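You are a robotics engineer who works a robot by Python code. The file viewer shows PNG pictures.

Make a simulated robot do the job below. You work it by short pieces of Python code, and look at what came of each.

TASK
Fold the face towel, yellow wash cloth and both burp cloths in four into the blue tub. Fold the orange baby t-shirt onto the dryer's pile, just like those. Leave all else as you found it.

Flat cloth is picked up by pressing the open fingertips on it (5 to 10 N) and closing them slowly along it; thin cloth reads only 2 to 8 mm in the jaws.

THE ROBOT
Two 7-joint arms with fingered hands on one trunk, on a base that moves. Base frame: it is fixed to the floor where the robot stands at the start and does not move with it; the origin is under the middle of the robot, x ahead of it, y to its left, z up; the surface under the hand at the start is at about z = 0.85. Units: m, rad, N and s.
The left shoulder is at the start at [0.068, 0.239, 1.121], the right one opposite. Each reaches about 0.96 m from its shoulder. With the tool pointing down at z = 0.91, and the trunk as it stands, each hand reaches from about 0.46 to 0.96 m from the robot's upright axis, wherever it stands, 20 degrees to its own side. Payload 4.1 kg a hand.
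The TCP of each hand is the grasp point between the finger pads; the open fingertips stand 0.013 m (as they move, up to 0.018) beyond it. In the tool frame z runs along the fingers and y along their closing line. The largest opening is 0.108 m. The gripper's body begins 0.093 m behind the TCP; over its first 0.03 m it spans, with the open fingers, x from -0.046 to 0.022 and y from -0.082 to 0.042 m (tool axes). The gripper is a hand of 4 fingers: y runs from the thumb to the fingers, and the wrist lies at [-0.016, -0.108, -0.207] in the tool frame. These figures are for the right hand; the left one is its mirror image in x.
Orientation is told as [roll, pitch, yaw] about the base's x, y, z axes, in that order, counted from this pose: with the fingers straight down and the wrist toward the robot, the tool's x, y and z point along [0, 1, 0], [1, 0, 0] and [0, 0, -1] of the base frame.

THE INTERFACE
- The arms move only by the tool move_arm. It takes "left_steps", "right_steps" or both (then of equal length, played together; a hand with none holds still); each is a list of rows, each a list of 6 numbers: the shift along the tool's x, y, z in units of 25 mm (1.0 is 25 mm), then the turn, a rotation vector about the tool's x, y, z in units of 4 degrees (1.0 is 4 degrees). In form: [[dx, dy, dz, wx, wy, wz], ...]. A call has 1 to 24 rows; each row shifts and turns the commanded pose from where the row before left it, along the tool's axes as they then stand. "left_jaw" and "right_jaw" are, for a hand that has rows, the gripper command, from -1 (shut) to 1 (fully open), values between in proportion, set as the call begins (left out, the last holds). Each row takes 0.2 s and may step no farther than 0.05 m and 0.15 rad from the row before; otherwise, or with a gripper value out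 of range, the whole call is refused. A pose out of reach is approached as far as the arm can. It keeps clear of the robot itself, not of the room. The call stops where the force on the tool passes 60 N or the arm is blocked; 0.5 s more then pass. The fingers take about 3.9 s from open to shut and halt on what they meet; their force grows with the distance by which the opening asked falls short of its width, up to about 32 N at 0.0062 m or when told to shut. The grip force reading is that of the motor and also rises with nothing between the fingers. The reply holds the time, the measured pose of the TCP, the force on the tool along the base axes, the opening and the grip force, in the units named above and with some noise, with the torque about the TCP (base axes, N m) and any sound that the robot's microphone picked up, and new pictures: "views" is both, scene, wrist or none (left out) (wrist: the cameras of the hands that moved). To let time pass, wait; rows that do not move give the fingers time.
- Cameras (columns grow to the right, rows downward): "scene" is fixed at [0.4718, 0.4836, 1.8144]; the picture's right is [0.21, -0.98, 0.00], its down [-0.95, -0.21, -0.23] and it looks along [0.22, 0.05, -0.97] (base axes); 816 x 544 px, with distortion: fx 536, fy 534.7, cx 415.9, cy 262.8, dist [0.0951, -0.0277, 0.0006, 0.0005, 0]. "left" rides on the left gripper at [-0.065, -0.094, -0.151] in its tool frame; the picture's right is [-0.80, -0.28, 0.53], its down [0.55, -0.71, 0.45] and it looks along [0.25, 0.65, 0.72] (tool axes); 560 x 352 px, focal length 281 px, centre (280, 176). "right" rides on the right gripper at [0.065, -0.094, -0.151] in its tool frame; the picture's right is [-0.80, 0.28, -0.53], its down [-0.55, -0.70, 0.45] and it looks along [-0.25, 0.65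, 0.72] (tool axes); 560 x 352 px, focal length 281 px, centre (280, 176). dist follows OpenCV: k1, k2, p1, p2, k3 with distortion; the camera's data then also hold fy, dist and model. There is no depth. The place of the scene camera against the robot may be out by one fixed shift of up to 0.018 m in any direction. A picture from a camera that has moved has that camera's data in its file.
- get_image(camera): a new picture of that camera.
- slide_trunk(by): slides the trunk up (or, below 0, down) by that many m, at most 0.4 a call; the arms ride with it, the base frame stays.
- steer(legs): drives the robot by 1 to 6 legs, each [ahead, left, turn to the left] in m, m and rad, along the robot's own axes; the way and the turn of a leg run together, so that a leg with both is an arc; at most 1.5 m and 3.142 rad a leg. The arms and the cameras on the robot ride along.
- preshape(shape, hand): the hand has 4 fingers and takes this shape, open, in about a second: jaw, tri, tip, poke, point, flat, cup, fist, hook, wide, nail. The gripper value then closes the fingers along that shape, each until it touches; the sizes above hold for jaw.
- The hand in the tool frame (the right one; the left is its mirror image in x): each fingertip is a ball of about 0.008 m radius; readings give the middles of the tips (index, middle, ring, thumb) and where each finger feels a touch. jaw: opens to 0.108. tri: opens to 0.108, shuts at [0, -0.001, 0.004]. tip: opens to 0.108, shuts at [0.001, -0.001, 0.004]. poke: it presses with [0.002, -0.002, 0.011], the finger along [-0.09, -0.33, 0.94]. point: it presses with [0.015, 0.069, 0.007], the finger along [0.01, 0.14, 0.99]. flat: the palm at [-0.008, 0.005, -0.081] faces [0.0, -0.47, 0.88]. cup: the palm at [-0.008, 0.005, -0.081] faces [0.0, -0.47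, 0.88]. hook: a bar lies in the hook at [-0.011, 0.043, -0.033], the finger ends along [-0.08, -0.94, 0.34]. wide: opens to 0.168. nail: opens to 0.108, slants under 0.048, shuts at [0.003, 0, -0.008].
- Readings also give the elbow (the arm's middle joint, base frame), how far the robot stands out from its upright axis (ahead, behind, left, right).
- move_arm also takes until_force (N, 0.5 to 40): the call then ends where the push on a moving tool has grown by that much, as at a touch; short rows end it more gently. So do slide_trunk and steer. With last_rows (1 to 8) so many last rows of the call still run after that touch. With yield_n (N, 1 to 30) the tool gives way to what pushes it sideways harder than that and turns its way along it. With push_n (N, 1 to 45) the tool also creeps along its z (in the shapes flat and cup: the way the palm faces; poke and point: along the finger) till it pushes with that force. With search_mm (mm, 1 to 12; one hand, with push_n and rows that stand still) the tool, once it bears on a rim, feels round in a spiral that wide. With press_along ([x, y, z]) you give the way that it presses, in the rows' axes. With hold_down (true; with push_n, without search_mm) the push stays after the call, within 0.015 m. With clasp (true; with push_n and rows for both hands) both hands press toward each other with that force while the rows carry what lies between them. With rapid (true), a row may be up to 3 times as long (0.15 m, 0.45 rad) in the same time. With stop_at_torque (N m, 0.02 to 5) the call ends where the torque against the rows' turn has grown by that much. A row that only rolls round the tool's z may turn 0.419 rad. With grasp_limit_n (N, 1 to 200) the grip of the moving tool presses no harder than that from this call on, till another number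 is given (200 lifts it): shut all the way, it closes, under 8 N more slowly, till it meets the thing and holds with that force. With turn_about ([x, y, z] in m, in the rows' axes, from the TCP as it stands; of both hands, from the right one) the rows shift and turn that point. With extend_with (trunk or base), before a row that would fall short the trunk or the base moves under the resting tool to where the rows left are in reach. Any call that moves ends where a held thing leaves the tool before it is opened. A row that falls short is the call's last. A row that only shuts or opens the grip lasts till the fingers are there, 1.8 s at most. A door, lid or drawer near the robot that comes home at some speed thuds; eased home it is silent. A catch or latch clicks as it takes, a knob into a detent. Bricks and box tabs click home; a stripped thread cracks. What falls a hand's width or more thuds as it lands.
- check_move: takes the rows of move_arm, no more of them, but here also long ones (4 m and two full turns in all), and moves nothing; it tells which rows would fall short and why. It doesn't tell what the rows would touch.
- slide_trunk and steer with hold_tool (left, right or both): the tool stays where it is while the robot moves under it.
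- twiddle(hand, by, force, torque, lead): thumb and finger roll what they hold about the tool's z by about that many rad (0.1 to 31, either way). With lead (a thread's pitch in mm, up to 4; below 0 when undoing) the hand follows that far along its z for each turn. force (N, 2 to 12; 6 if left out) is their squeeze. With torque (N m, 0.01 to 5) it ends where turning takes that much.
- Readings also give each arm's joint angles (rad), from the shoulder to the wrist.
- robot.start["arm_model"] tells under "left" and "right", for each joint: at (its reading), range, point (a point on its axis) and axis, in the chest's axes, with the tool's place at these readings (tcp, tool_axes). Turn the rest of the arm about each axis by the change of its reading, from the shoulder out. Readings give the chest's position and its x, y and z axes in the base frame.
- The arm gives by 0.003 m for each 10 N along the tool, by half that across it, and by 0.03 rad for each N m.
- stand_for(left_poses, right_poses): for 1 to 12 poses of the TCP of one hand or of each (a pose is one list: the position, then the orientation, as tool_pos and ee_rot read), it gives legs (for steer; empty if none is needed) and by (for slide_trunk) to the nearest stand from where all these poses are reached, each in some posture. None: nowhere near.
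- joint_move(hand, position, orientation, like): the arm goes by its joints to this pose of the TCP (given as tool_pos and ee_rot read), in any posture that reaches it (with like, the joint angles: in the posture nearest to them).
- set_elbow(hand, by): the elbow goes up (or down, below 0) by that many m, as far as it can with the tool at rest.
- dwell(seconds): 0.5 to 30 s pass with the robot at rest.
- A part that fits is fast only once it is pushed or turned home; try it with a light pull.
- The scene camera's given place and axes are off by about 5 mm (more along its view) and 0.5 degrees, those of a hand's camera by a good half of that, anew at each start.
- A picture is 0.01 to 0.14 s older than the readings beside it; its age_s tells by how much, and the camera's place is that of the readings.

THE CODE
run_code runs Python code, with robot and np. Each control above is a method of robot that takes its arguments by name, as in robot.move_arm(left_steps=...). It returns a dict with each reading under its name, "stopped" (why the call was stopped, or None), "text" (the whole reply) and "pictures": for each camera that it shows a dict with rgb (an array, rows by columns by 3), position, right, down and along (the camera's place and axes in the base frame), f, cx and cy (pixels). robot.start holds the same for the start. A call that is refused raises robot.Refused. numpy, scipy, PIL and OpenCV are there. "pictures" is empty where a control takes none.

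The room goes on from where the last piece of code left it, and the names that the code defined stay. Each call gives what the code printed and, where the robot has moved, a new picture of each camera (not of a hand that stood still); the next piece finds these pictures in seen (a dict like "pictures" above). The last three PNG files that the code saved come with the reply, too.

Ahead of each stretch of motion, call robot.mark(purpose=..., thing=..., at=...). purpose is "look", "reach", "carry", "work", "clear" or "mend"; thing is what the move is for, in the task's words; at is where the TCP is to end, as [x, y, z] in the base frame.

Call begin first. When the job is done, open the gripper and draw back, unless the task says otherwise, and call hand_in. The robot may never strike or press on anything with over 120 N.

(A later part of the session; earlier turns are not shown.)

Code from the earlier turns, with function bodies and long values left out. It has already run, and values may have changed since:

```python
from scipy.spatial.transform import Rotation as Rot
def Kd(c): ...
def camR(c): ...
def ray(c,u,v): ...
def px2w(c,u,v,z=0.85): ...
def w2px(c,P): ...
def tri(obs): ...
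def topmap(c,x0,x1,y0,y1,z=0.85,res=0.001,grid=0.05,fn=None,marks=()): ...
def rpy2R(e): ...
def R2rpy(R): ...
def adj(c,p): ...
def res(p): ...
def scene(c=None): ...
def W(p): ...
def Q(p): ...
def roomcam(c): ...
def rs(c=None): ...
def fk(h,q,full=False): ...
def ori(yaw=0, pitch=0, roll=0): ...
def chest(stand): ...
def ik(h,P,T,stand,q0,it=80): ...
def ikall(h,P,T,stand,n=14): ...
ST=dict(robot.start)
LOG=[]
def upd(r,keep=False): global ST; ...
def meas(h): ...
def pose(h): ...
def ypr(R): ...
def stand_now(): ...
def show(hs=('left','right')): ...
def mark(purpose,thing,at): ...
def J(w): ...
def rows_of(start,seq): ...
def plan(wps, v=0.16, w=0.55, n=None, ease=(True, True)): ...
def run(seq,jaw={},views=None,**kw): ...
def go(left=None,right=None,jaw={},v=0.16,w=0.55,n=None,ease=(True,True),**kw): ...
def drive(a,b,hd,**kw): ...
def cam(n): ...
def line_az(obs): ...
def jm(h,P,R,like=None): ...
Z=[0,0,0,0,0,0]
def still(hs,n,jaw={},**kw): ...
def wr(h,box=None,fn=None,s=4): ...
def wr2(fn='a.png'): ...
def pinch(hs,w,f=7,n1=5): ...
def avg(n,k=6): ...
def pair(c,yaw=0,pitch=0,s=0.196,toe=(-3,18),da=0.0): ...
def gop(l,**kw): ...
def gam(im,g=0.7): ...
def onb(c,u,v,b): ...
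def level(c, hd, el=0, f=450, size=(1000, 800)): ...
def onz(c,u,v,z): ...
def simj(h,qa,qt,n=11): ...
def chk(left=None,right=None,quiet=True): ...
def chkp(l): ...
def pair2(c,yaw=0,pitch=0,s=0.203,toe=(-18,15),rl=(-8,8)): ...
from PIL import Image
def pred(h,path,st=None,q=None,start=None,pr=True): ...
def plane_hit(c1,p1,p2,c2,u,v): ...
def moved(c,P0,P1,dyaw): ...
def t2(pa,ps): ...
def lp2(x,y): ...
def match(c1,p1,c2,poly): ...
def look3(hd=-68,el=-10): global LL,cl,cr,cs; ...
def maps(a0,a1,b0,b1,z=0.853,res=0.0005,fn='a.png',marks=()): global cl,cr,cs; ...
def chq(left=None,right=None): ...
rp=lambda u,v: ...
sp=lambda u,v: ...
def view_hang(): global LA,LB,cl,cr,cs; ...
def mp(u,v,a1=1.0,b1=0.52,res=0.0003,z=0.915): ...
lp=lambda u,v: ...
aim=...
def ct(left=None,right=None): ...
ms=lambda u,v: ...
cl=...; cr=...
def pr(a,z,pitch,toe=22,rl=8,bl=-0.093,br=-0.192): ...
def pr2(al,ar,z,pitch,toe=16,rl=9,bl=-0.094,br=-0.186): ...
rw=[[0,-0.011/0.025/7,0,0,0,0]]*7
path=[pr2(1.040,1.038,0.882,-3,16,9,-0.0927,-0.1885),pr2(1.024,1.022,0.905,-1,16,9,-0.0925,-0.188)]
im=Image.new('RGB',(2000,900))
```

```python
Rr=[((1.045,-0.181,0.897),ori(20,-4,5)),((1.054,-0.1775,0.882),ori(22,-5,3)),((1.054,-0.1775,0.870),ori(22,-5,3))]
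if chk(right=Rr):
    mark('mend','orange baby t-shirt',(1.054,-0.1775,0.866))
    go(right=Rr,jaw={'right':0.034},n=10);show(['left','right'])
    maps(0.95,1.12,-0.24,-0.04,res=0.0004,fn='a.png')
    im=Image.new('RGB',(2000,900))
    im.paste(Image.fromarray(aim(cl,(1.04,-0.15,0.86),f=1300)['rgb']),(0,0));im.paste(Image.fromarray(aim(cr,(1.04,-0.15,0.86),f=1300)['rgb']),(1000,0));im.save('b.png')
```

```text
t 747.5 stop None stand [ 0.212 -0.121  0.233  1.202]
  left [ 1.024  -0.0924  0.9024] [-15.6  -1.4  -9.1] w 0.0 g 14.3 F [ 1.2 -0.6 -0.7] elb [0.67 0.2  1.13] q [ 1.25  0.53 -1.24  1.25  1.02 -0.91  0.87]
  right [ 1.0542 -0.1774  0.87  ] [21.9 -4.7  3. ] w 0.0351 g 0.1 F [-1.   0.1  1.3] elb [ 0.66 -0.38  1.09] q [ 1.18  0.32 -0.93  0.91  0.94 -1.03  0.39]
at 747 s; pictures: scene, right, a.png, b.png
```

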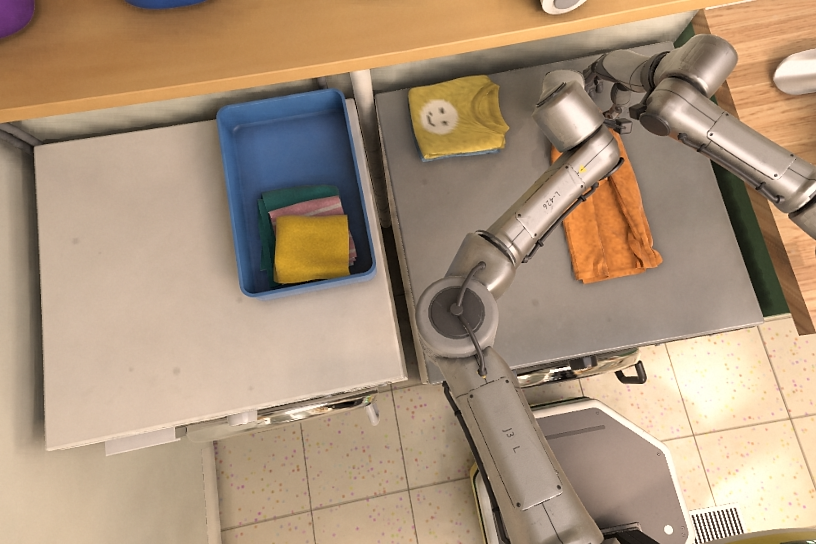

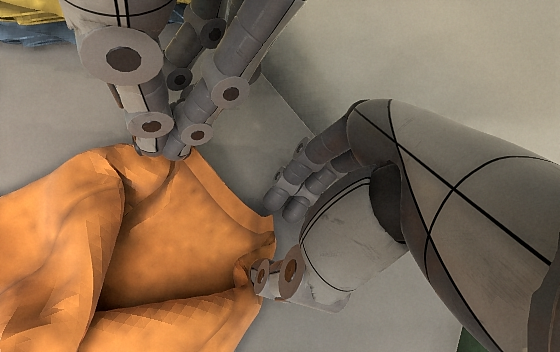

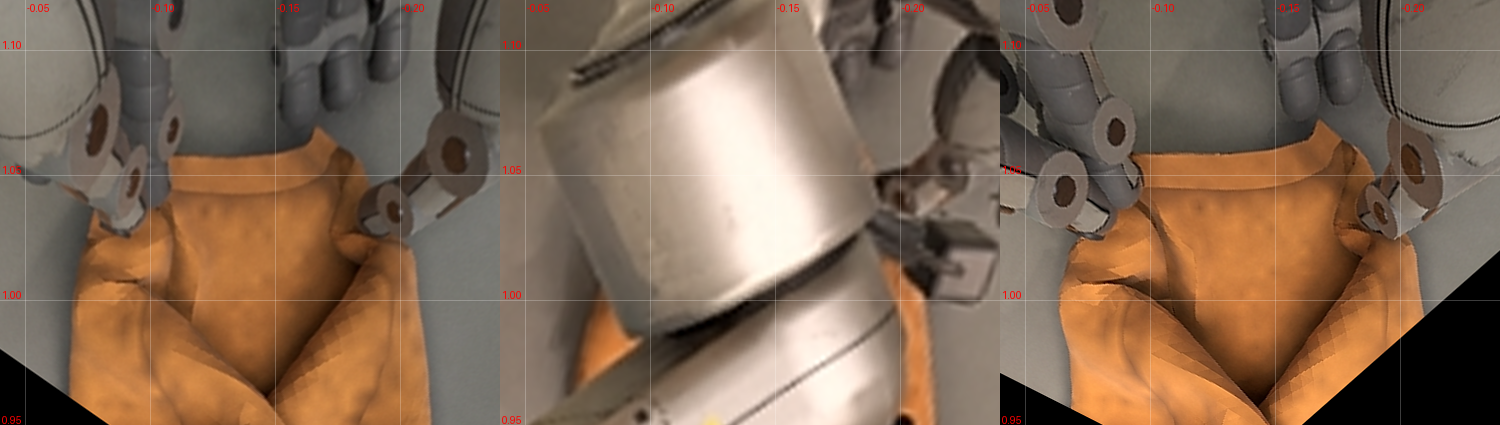

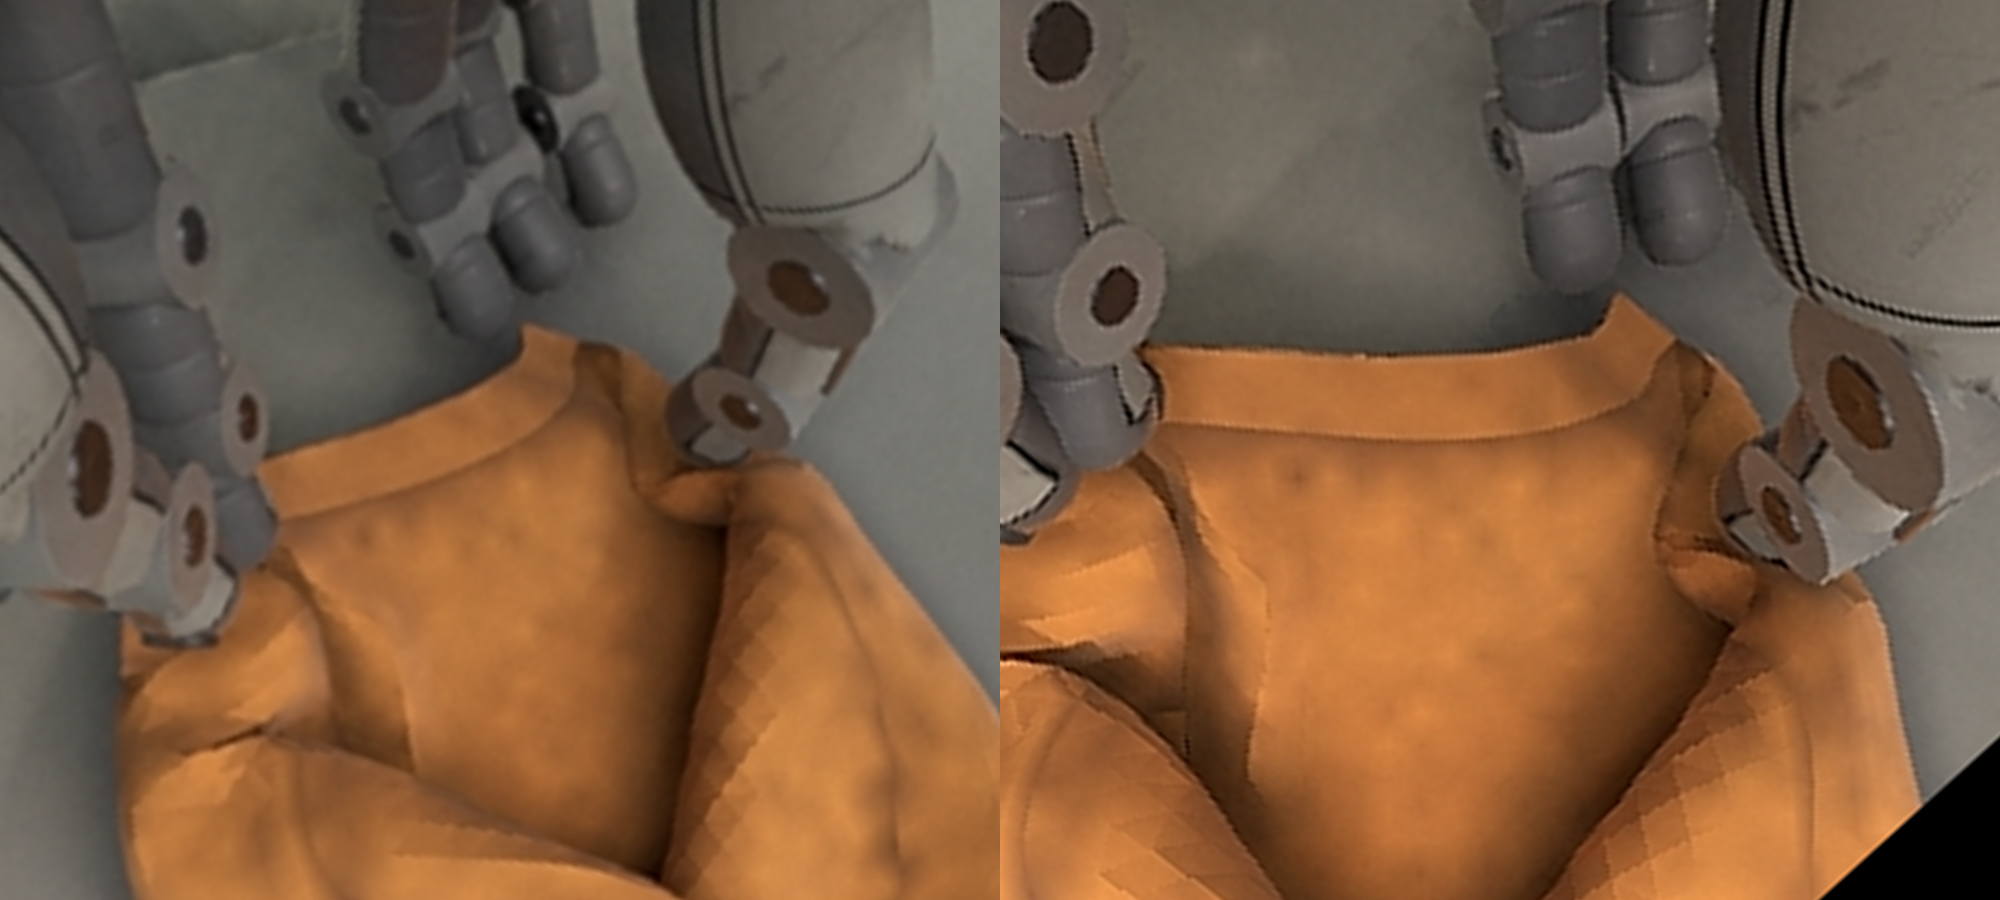

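```python
r=upd(robot.move_arm(right_steps=[[0.003/0.025/2,0,0,0,0,0]]*2+[Z]*3,push_n=6));show(['right'])
rw=[[0,-0.012/0.025/8,0,0,0,0]]*8
r=upd(robot.move_arm(right_steps=rw,right_jaw=-1,push_n=6));show(['left','right']);print(ST['left_fingertips'],ST['right_fingertips'])
def two(T,f=1300,fn='b.png'):
    global cl,cr
    cl=avg('left',2);cr=avg('right',2)
    im=Image.new('RGB',(2000,900))
    im.paste(Image.fromarray(aim(cl,T,f=f)['rgb']),(0,0));im.paste(Image.fromarray(aim(cr,T,f=f)['rgb']),(1000,0));im.save(fn)
two((1.04,-0.15,0.86))
```

```text
t 749.0 stop None stand [ 0.212 -0.121  0.233  1.202]
  right [ 1.0532 -0.1747  0.8646] [21.8 -4.6  3. ] w 0.0324 g 0.1 F [-1.2 -0.6  5.4] elb [ 0.66 -0.38  1.09] q [ 1.18  0.31 -0.94  0.9   0.94 -1.02  0.39]
t 751.1 stop None stand [ 0.212 -0.121  0.233  1.202]
  left [ 1.0237 -0.0924  0.9026] [-15.6  -1.4  -9.1] w 0.0 g 14.6 F [ 1.2 -1.  -0.8] elb [0.67 0.2  1.13] q [ 1.25  0.52 -1.24  1.25  1.02 -0.9   0.87]
  right [ 1.0412 -0.1784  0.865 ] [21.9 -4.7  3. ] w 0.0 g 32.1 F [-1.9 -1.   6.1] elb [ 0.66 -0.4   1.08] q [ 1.14  0.35 -0.93  1.    0.91 -1.05  0.44]
[[-0.0076, 0.0015, 0.0032], [0.0094, 0.0062, 0.0054], [0.0269, 0.0017, 0.0008], [-0.0008, -0.0061, 0.0052]] [[0.008, 0.0033, 0.0042], [-0.0108, 0.0034, 0.0038], [-0.0282, 0.0006, 0.0017], [0.0009, -0.0108, 0.0031]]
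at 752 s; pictures: scene, right, b.png
```

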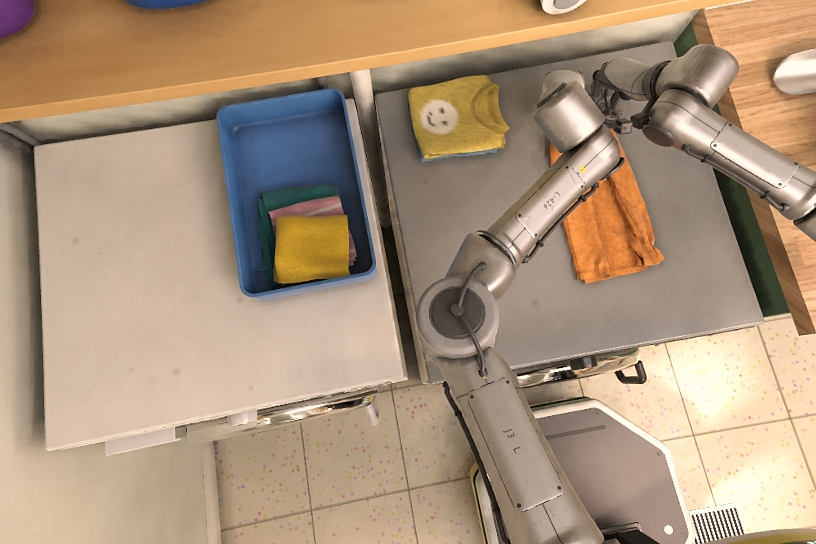

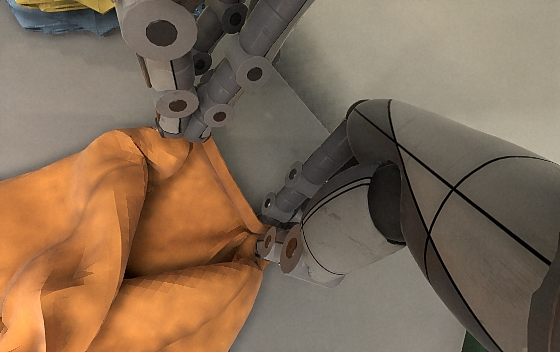

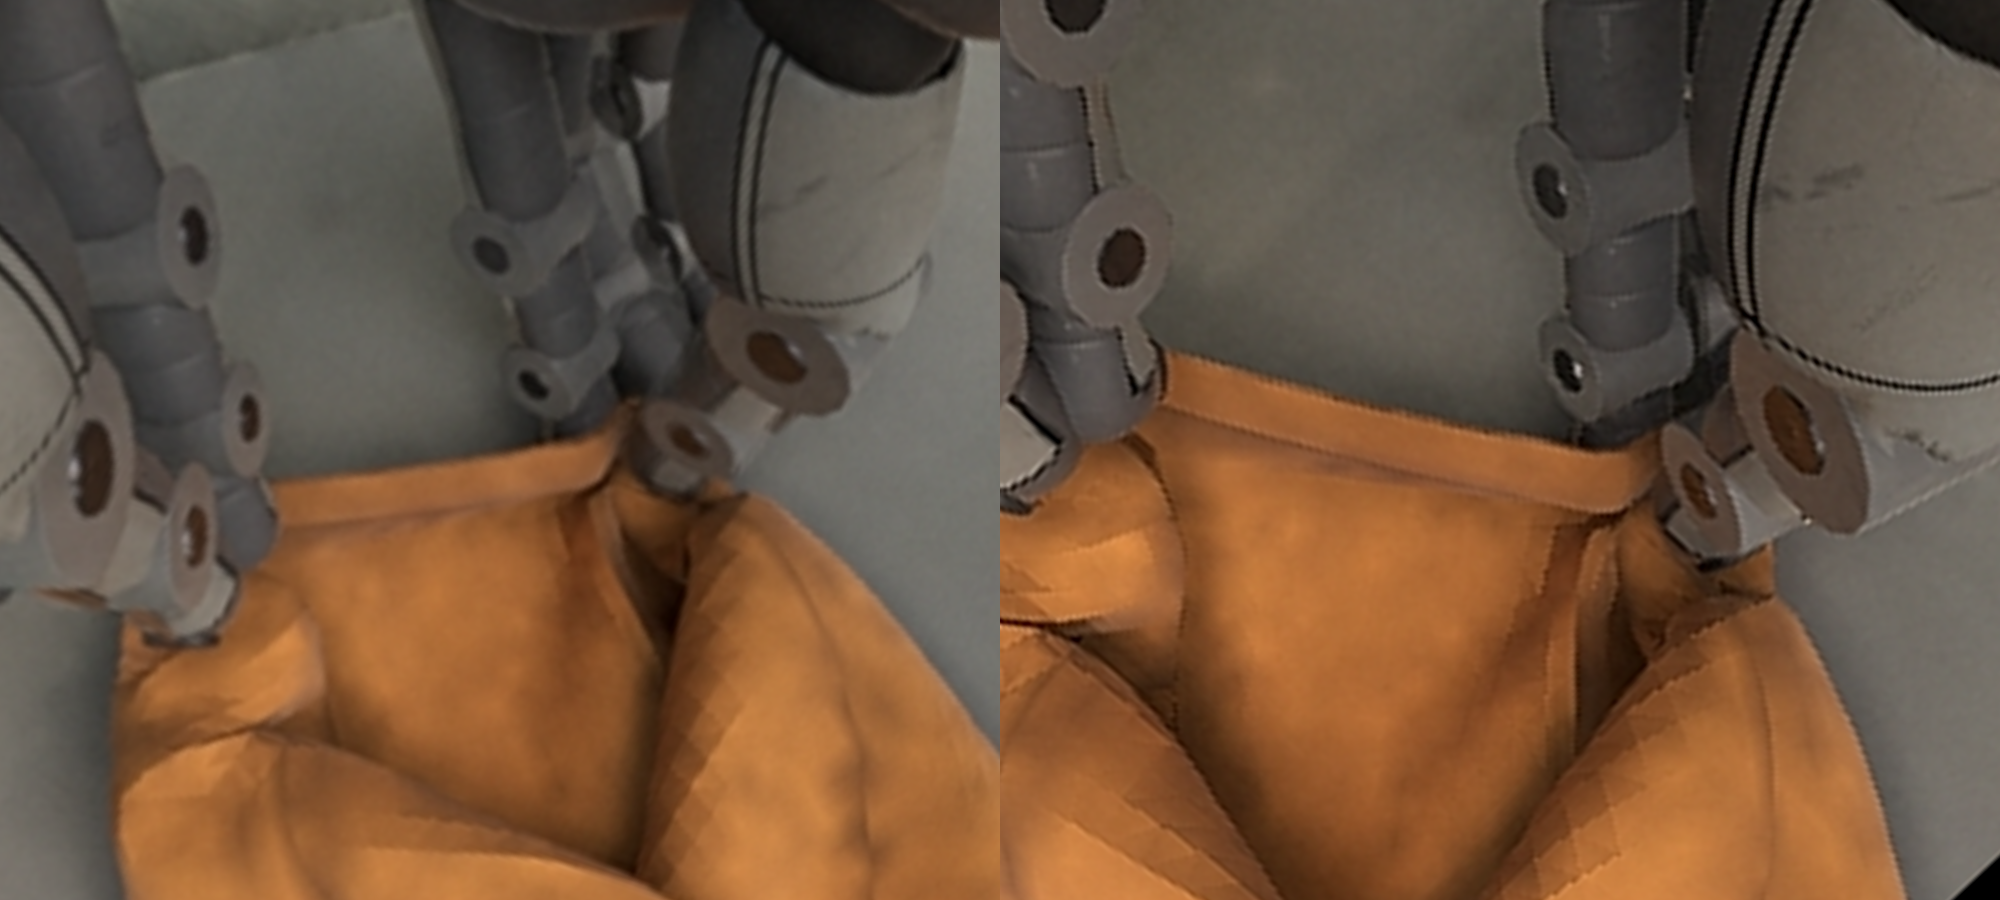

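```python
def pq(a,z,pitch,bl,sep=0.088,toe=(18,22),rl=(9,7)):
    G=Rot.from_euler('Y',-pitch,degrees=True).as_matrix()
    return ((a,bl,z),G@ori(-toe[0],0,-rl[0])),((a-0.002,bl-sep,z),G@ori(toe[1],0,rl[1]))
path=[(((1.020,-0.0924,0.906),ori(-16,-1,-9)),((1.026,-0.179,0.895),ori(22,-2,5))),pq(0.98,0.932,3,-0.093),pq(0.90,0.950,11,-0.093),pq(0.84,0.940,18,-0.092)]
if chkp(path+[pq(0.79,0.915,25,-0.091),pq(0.745,0.888,30,-0.091)]):
    mark('work','orange baby t-shirt',(0.745,-0.091,0.888))
    gop(path,v=0.075);show(['left','right']);print(ST['left_fingertips'],ST['right_fingertips'])
    two((0.88,-0.14,0.88),f=700)
    maps(0.66,1.08,-0.27,-0.01,res=0.0005,fn='a.png')
```

```text
t 756.5 stop None stand [ 0.212 -0.121  0.233  1.202]
  left [ 0.8398 -0.0917  0.9393] [-19.   17.3  -3.3] w 0.0 g 15.1 F [0.9 0.9 1.4] elb [0.6  0.31 1.07] q [ 0.97  0.78 -1.25  2.13  0.24 -1.19  1.37]
  right [ 0.8386 -0.1806  0.9371] [22.8 16.5  0.2] w 0.0 g 32.1 F [ 0.8  1.8 -0.5] elb [ 0.55 -0.54  0.98] q [ 0.7   0.64 -0.89  2.14  0.26 -1.29  0.93]
[[-0.0101, 0.0009, 0.0038], [0.0109, 0.0057, 0.0056], [0.0269, 0.0017, 0.0008], [-0.0009, -0.0051, 0.0053]] [[0.0089, 0.0052, 0.0053], [-0.0129, -0.0003, 0.0016], [-0.0283, -0.0012, -0.0001], [0.001, -0.0058, 0.0019]]
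at 756 s; pictures: scene, right, left, b.png, a.png
```

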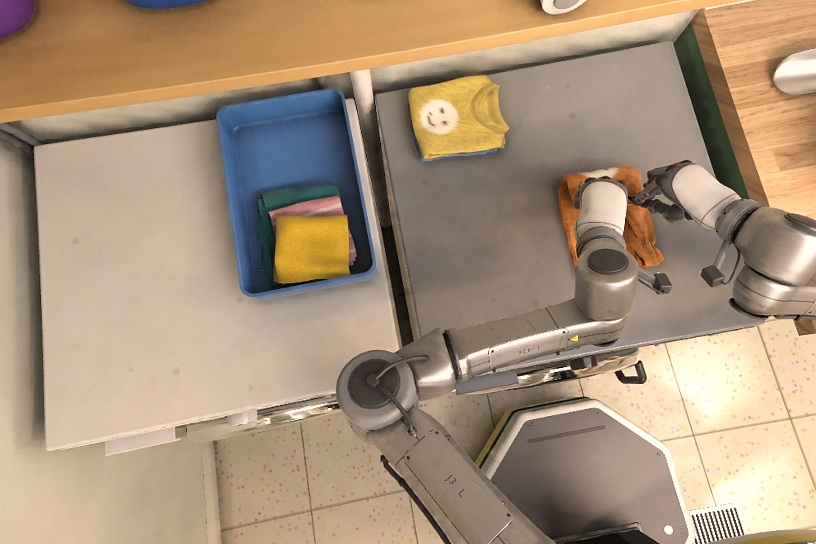

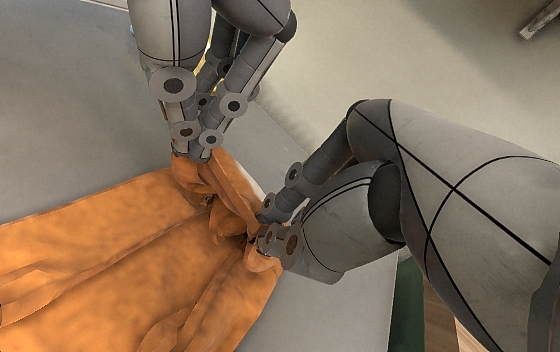

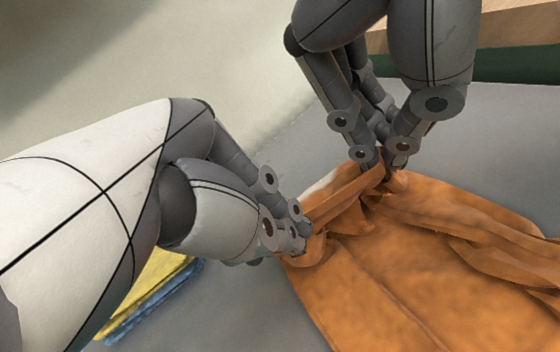

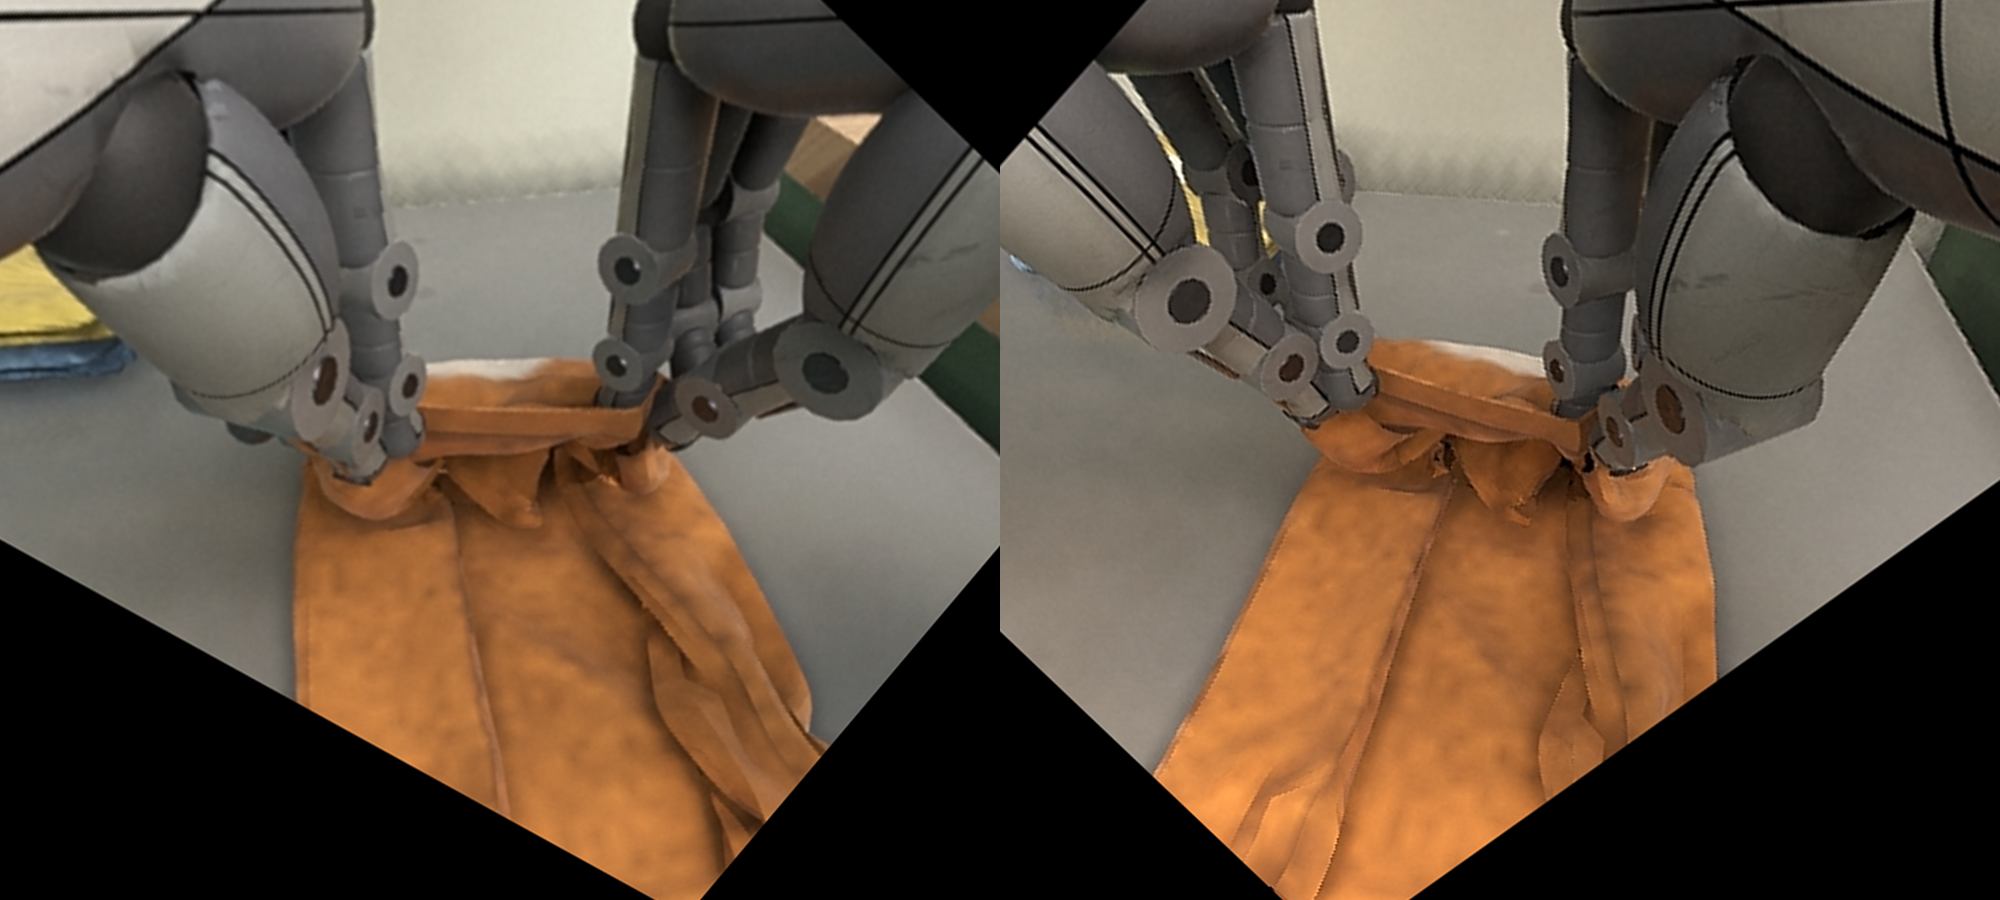

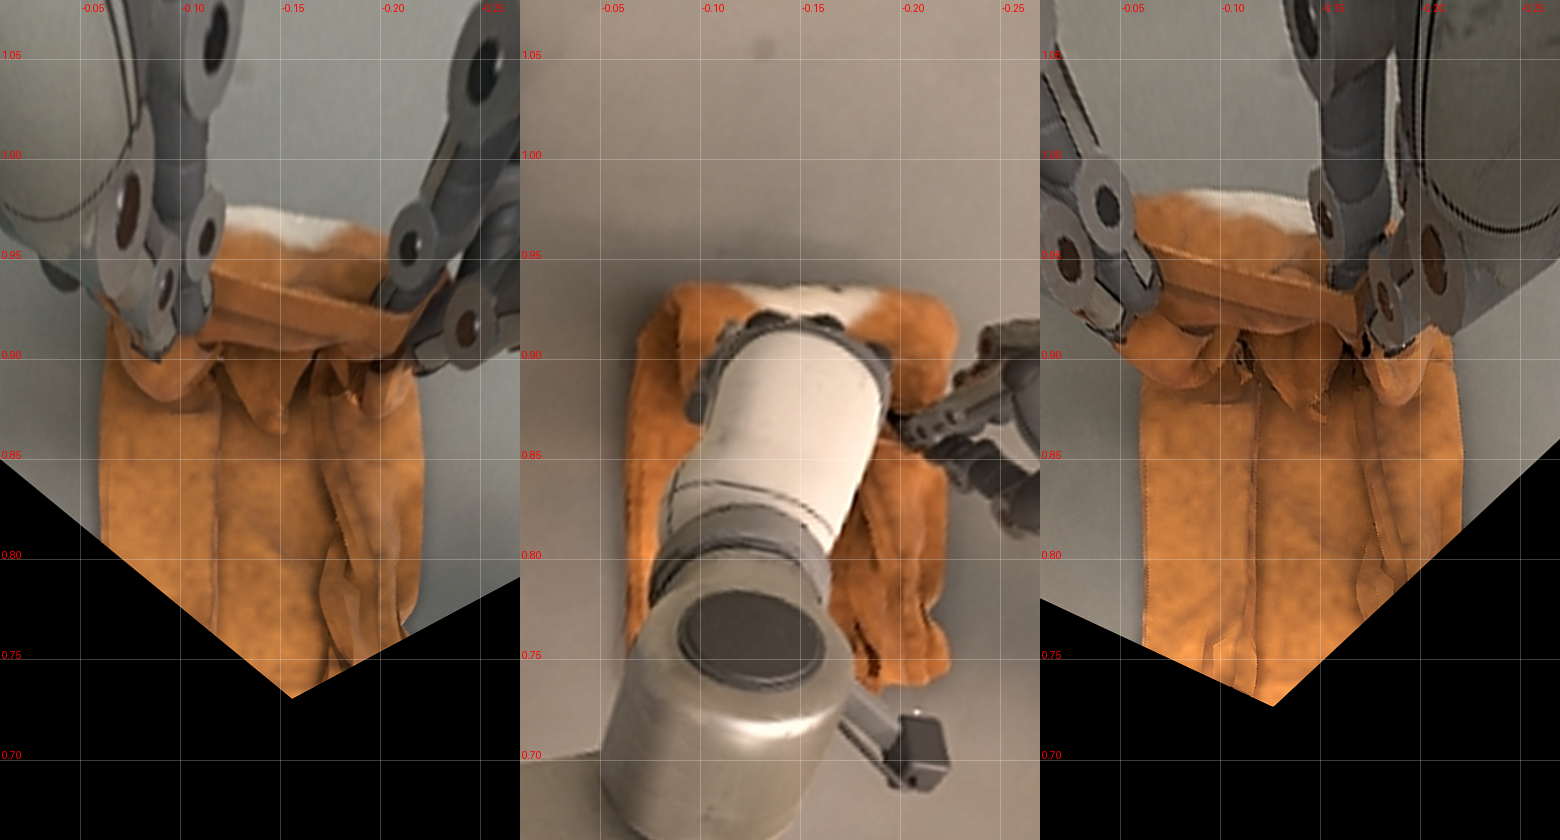

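```python
path=[pq(0.79,0.918,25,-0.093),pq(0.752,0.890,32,-0.094,rl=(13,12))]
if chkp(path):
    gop(path,v=0.06);show(['left','right']);print(ST['left_fingertips'],ST['right_fingertips'])
    two((0.76,-0.14,0.87),f=800)
    maps(0.64,0.98,-0.27,-0.01,res=0.0005,fn='a.png')
```

```text
t 759.0 stop None stand [ 0.212 -0.121  0.233  1.202]
  left [ 0.7516 -0.0943  0.8902] [-21.   30.1  -1.9] w 0.0 g 14.6 F [0.8 0.5 1.5] elb [0.53 0.33 0.99] q [ 0.7   0.76 -1.38  2.23 -0.36 -1.2   1.49]
  right [ 0.7498 -0.1826  0.8892] [25.7 29.4 -1.2] w 0.0 g 32.2 F [0.1 1.6 2. ] elb [ 0.44 -0.57  0.91] q [ 0.37  0.66 -1.    2.27 -0.26 -1.07  1.  ]
[[-0.0101, 0.0009, 0.0038], [0.0109, 0.0057, 0.0056], [0.0269, 0.0017, 0.0008], [-0.0031, -0.0052, 0.005]] [[0.0094, 0.0042, 0.0054], [-0.0129, -0.0003, 0.0016], [-0.0283, -0.0012, -0.0001], [0.001, -0.0058, 0.0019]]
at 759 s; pictures: scene, right, left, b.png, a.png
```

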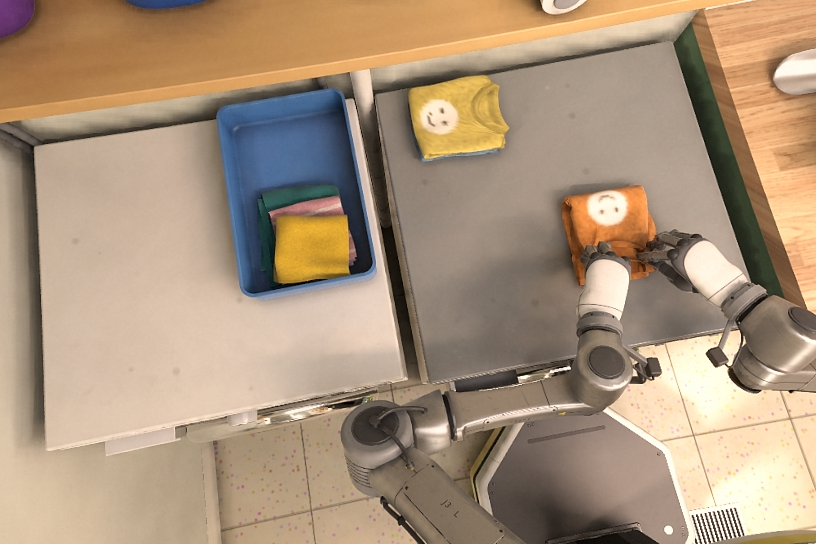

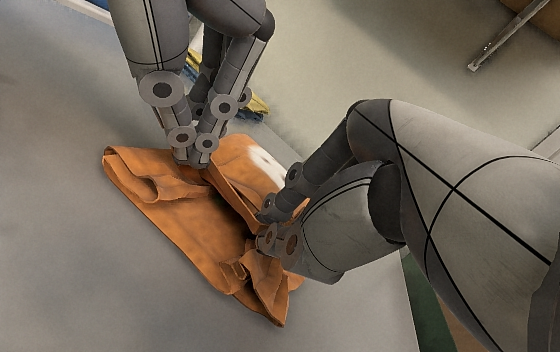

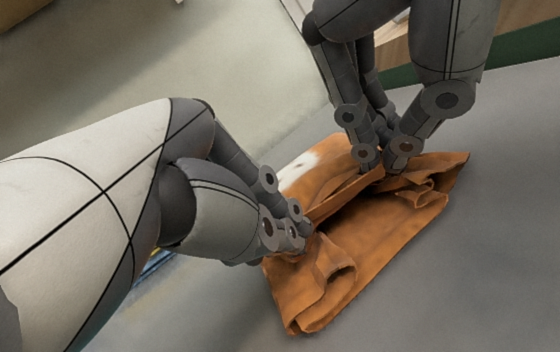

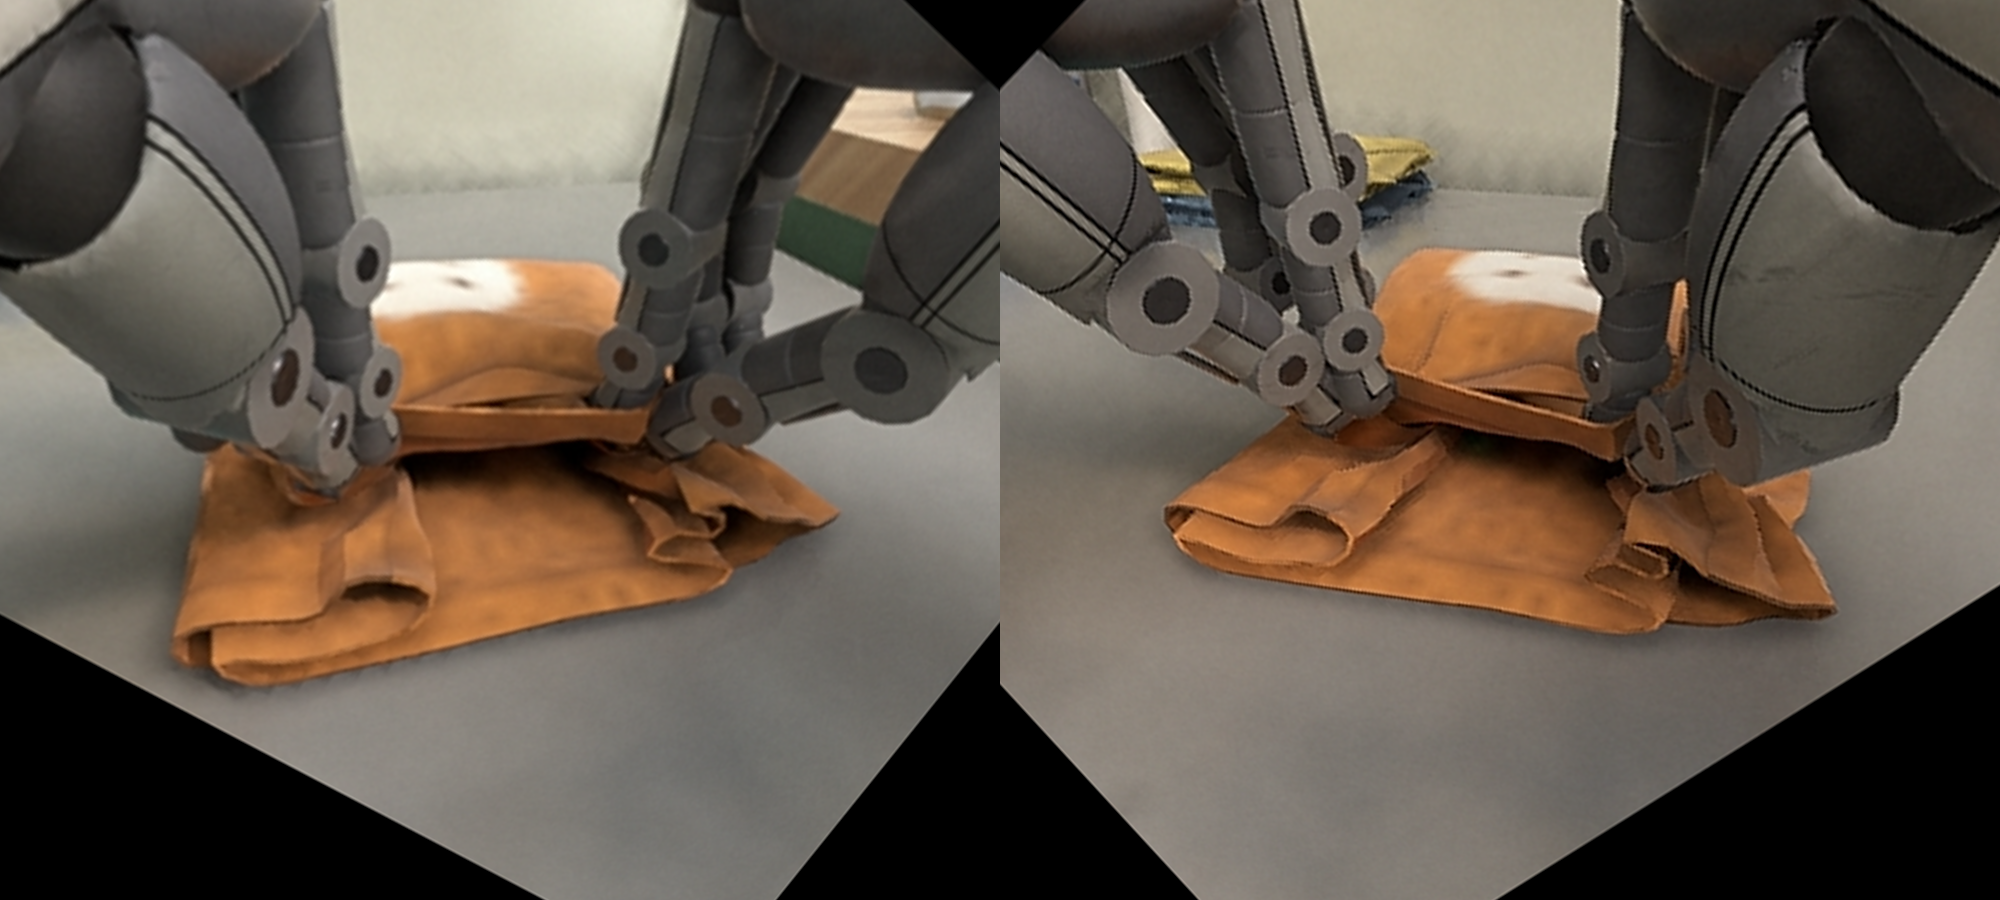

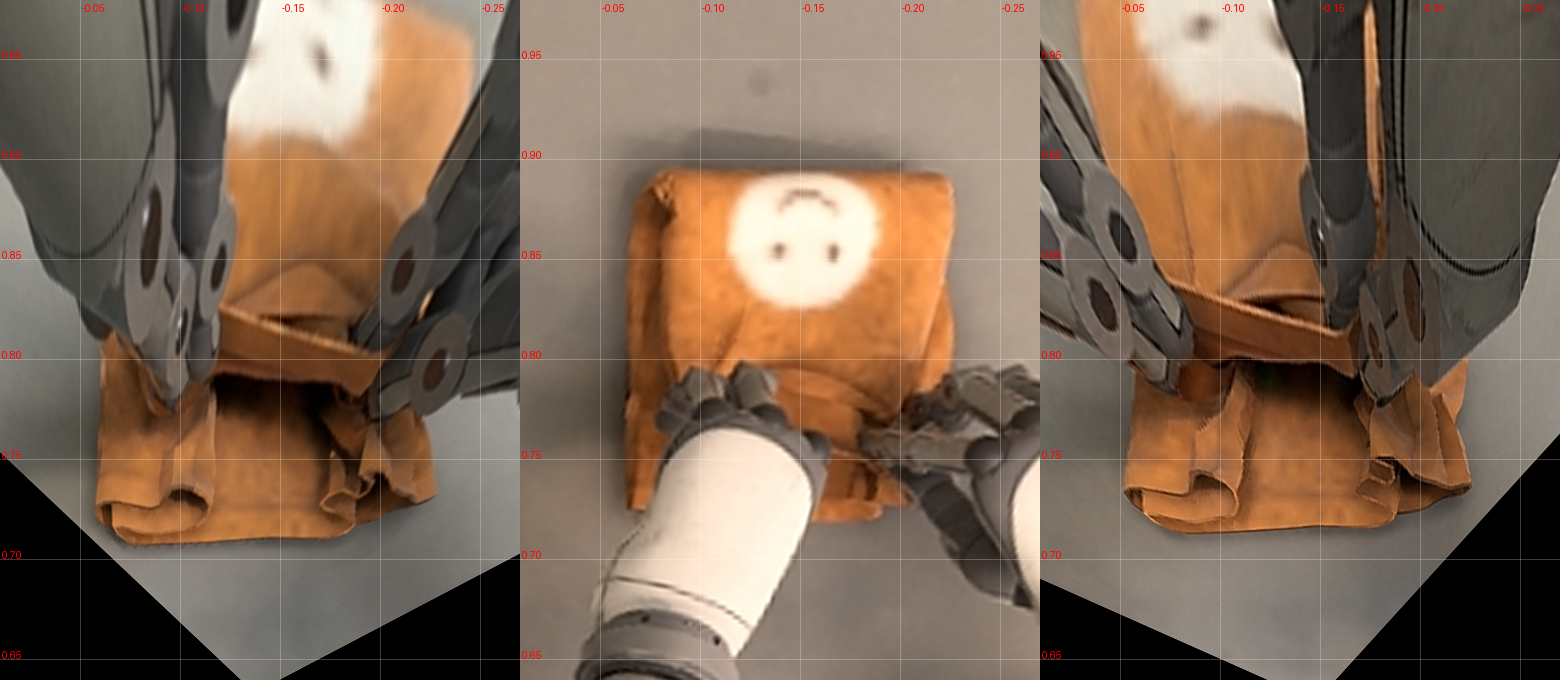

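```python
path=[pq(0.720,0.890,34,-0.094,rl=(14,13))]
if chkp(path):
    mark('work','orange baby t-shirt',(0.72,-0.094,0.89))
    gop(path,n=3);show(['left','right']);print(ST['left_fingertips'],ST['right_fingertips'])
    two((0.73,-0.14,0.87),f=800)
    maps(0.64,0.98,-0.27,-0.01,res=0.0005,fn='a.png')
```

```text
t 760.3 stop None stand [ 0.212 -0.121  0.233  1.202]
  left [ 0.72   -0.0936  0.8899] [-21.5  32.3  -2.4] w 0.0 g 15.1 F [0.1 0.9 1.5] elb [0.51 0.34 0.98] q [ 0.63  0.77 -1.4   2.28 -0.48 -1.22  1.49]
  right [ 0.7183 -0.1813  0.8907] [25.7 31.5 -1.3] w 0.0 g 31.9 F [-0.8  0.9  1.4] elb [ 0.41 -0.57  0.9 ] q [ 0.3   0.66 -1.03  2.32 -0.37 -1.08  1.01]
[[-0.0101, 0.0009, 0.0038], [0.0109, 0.0057, 0.0056], [0.0269, 0.0017, 0.0008], [-0.0031, -0.0052, 0.005]] [[0.0094, 0.0042, 0.0054], [-0.0129, -0.0003, 0.0016], [-0.0283, -0.0012, -0.0001], [0.001, -0.0058, 0.0019]]
at 760 s; pictures: scene, right, left, b.png, a.png
```

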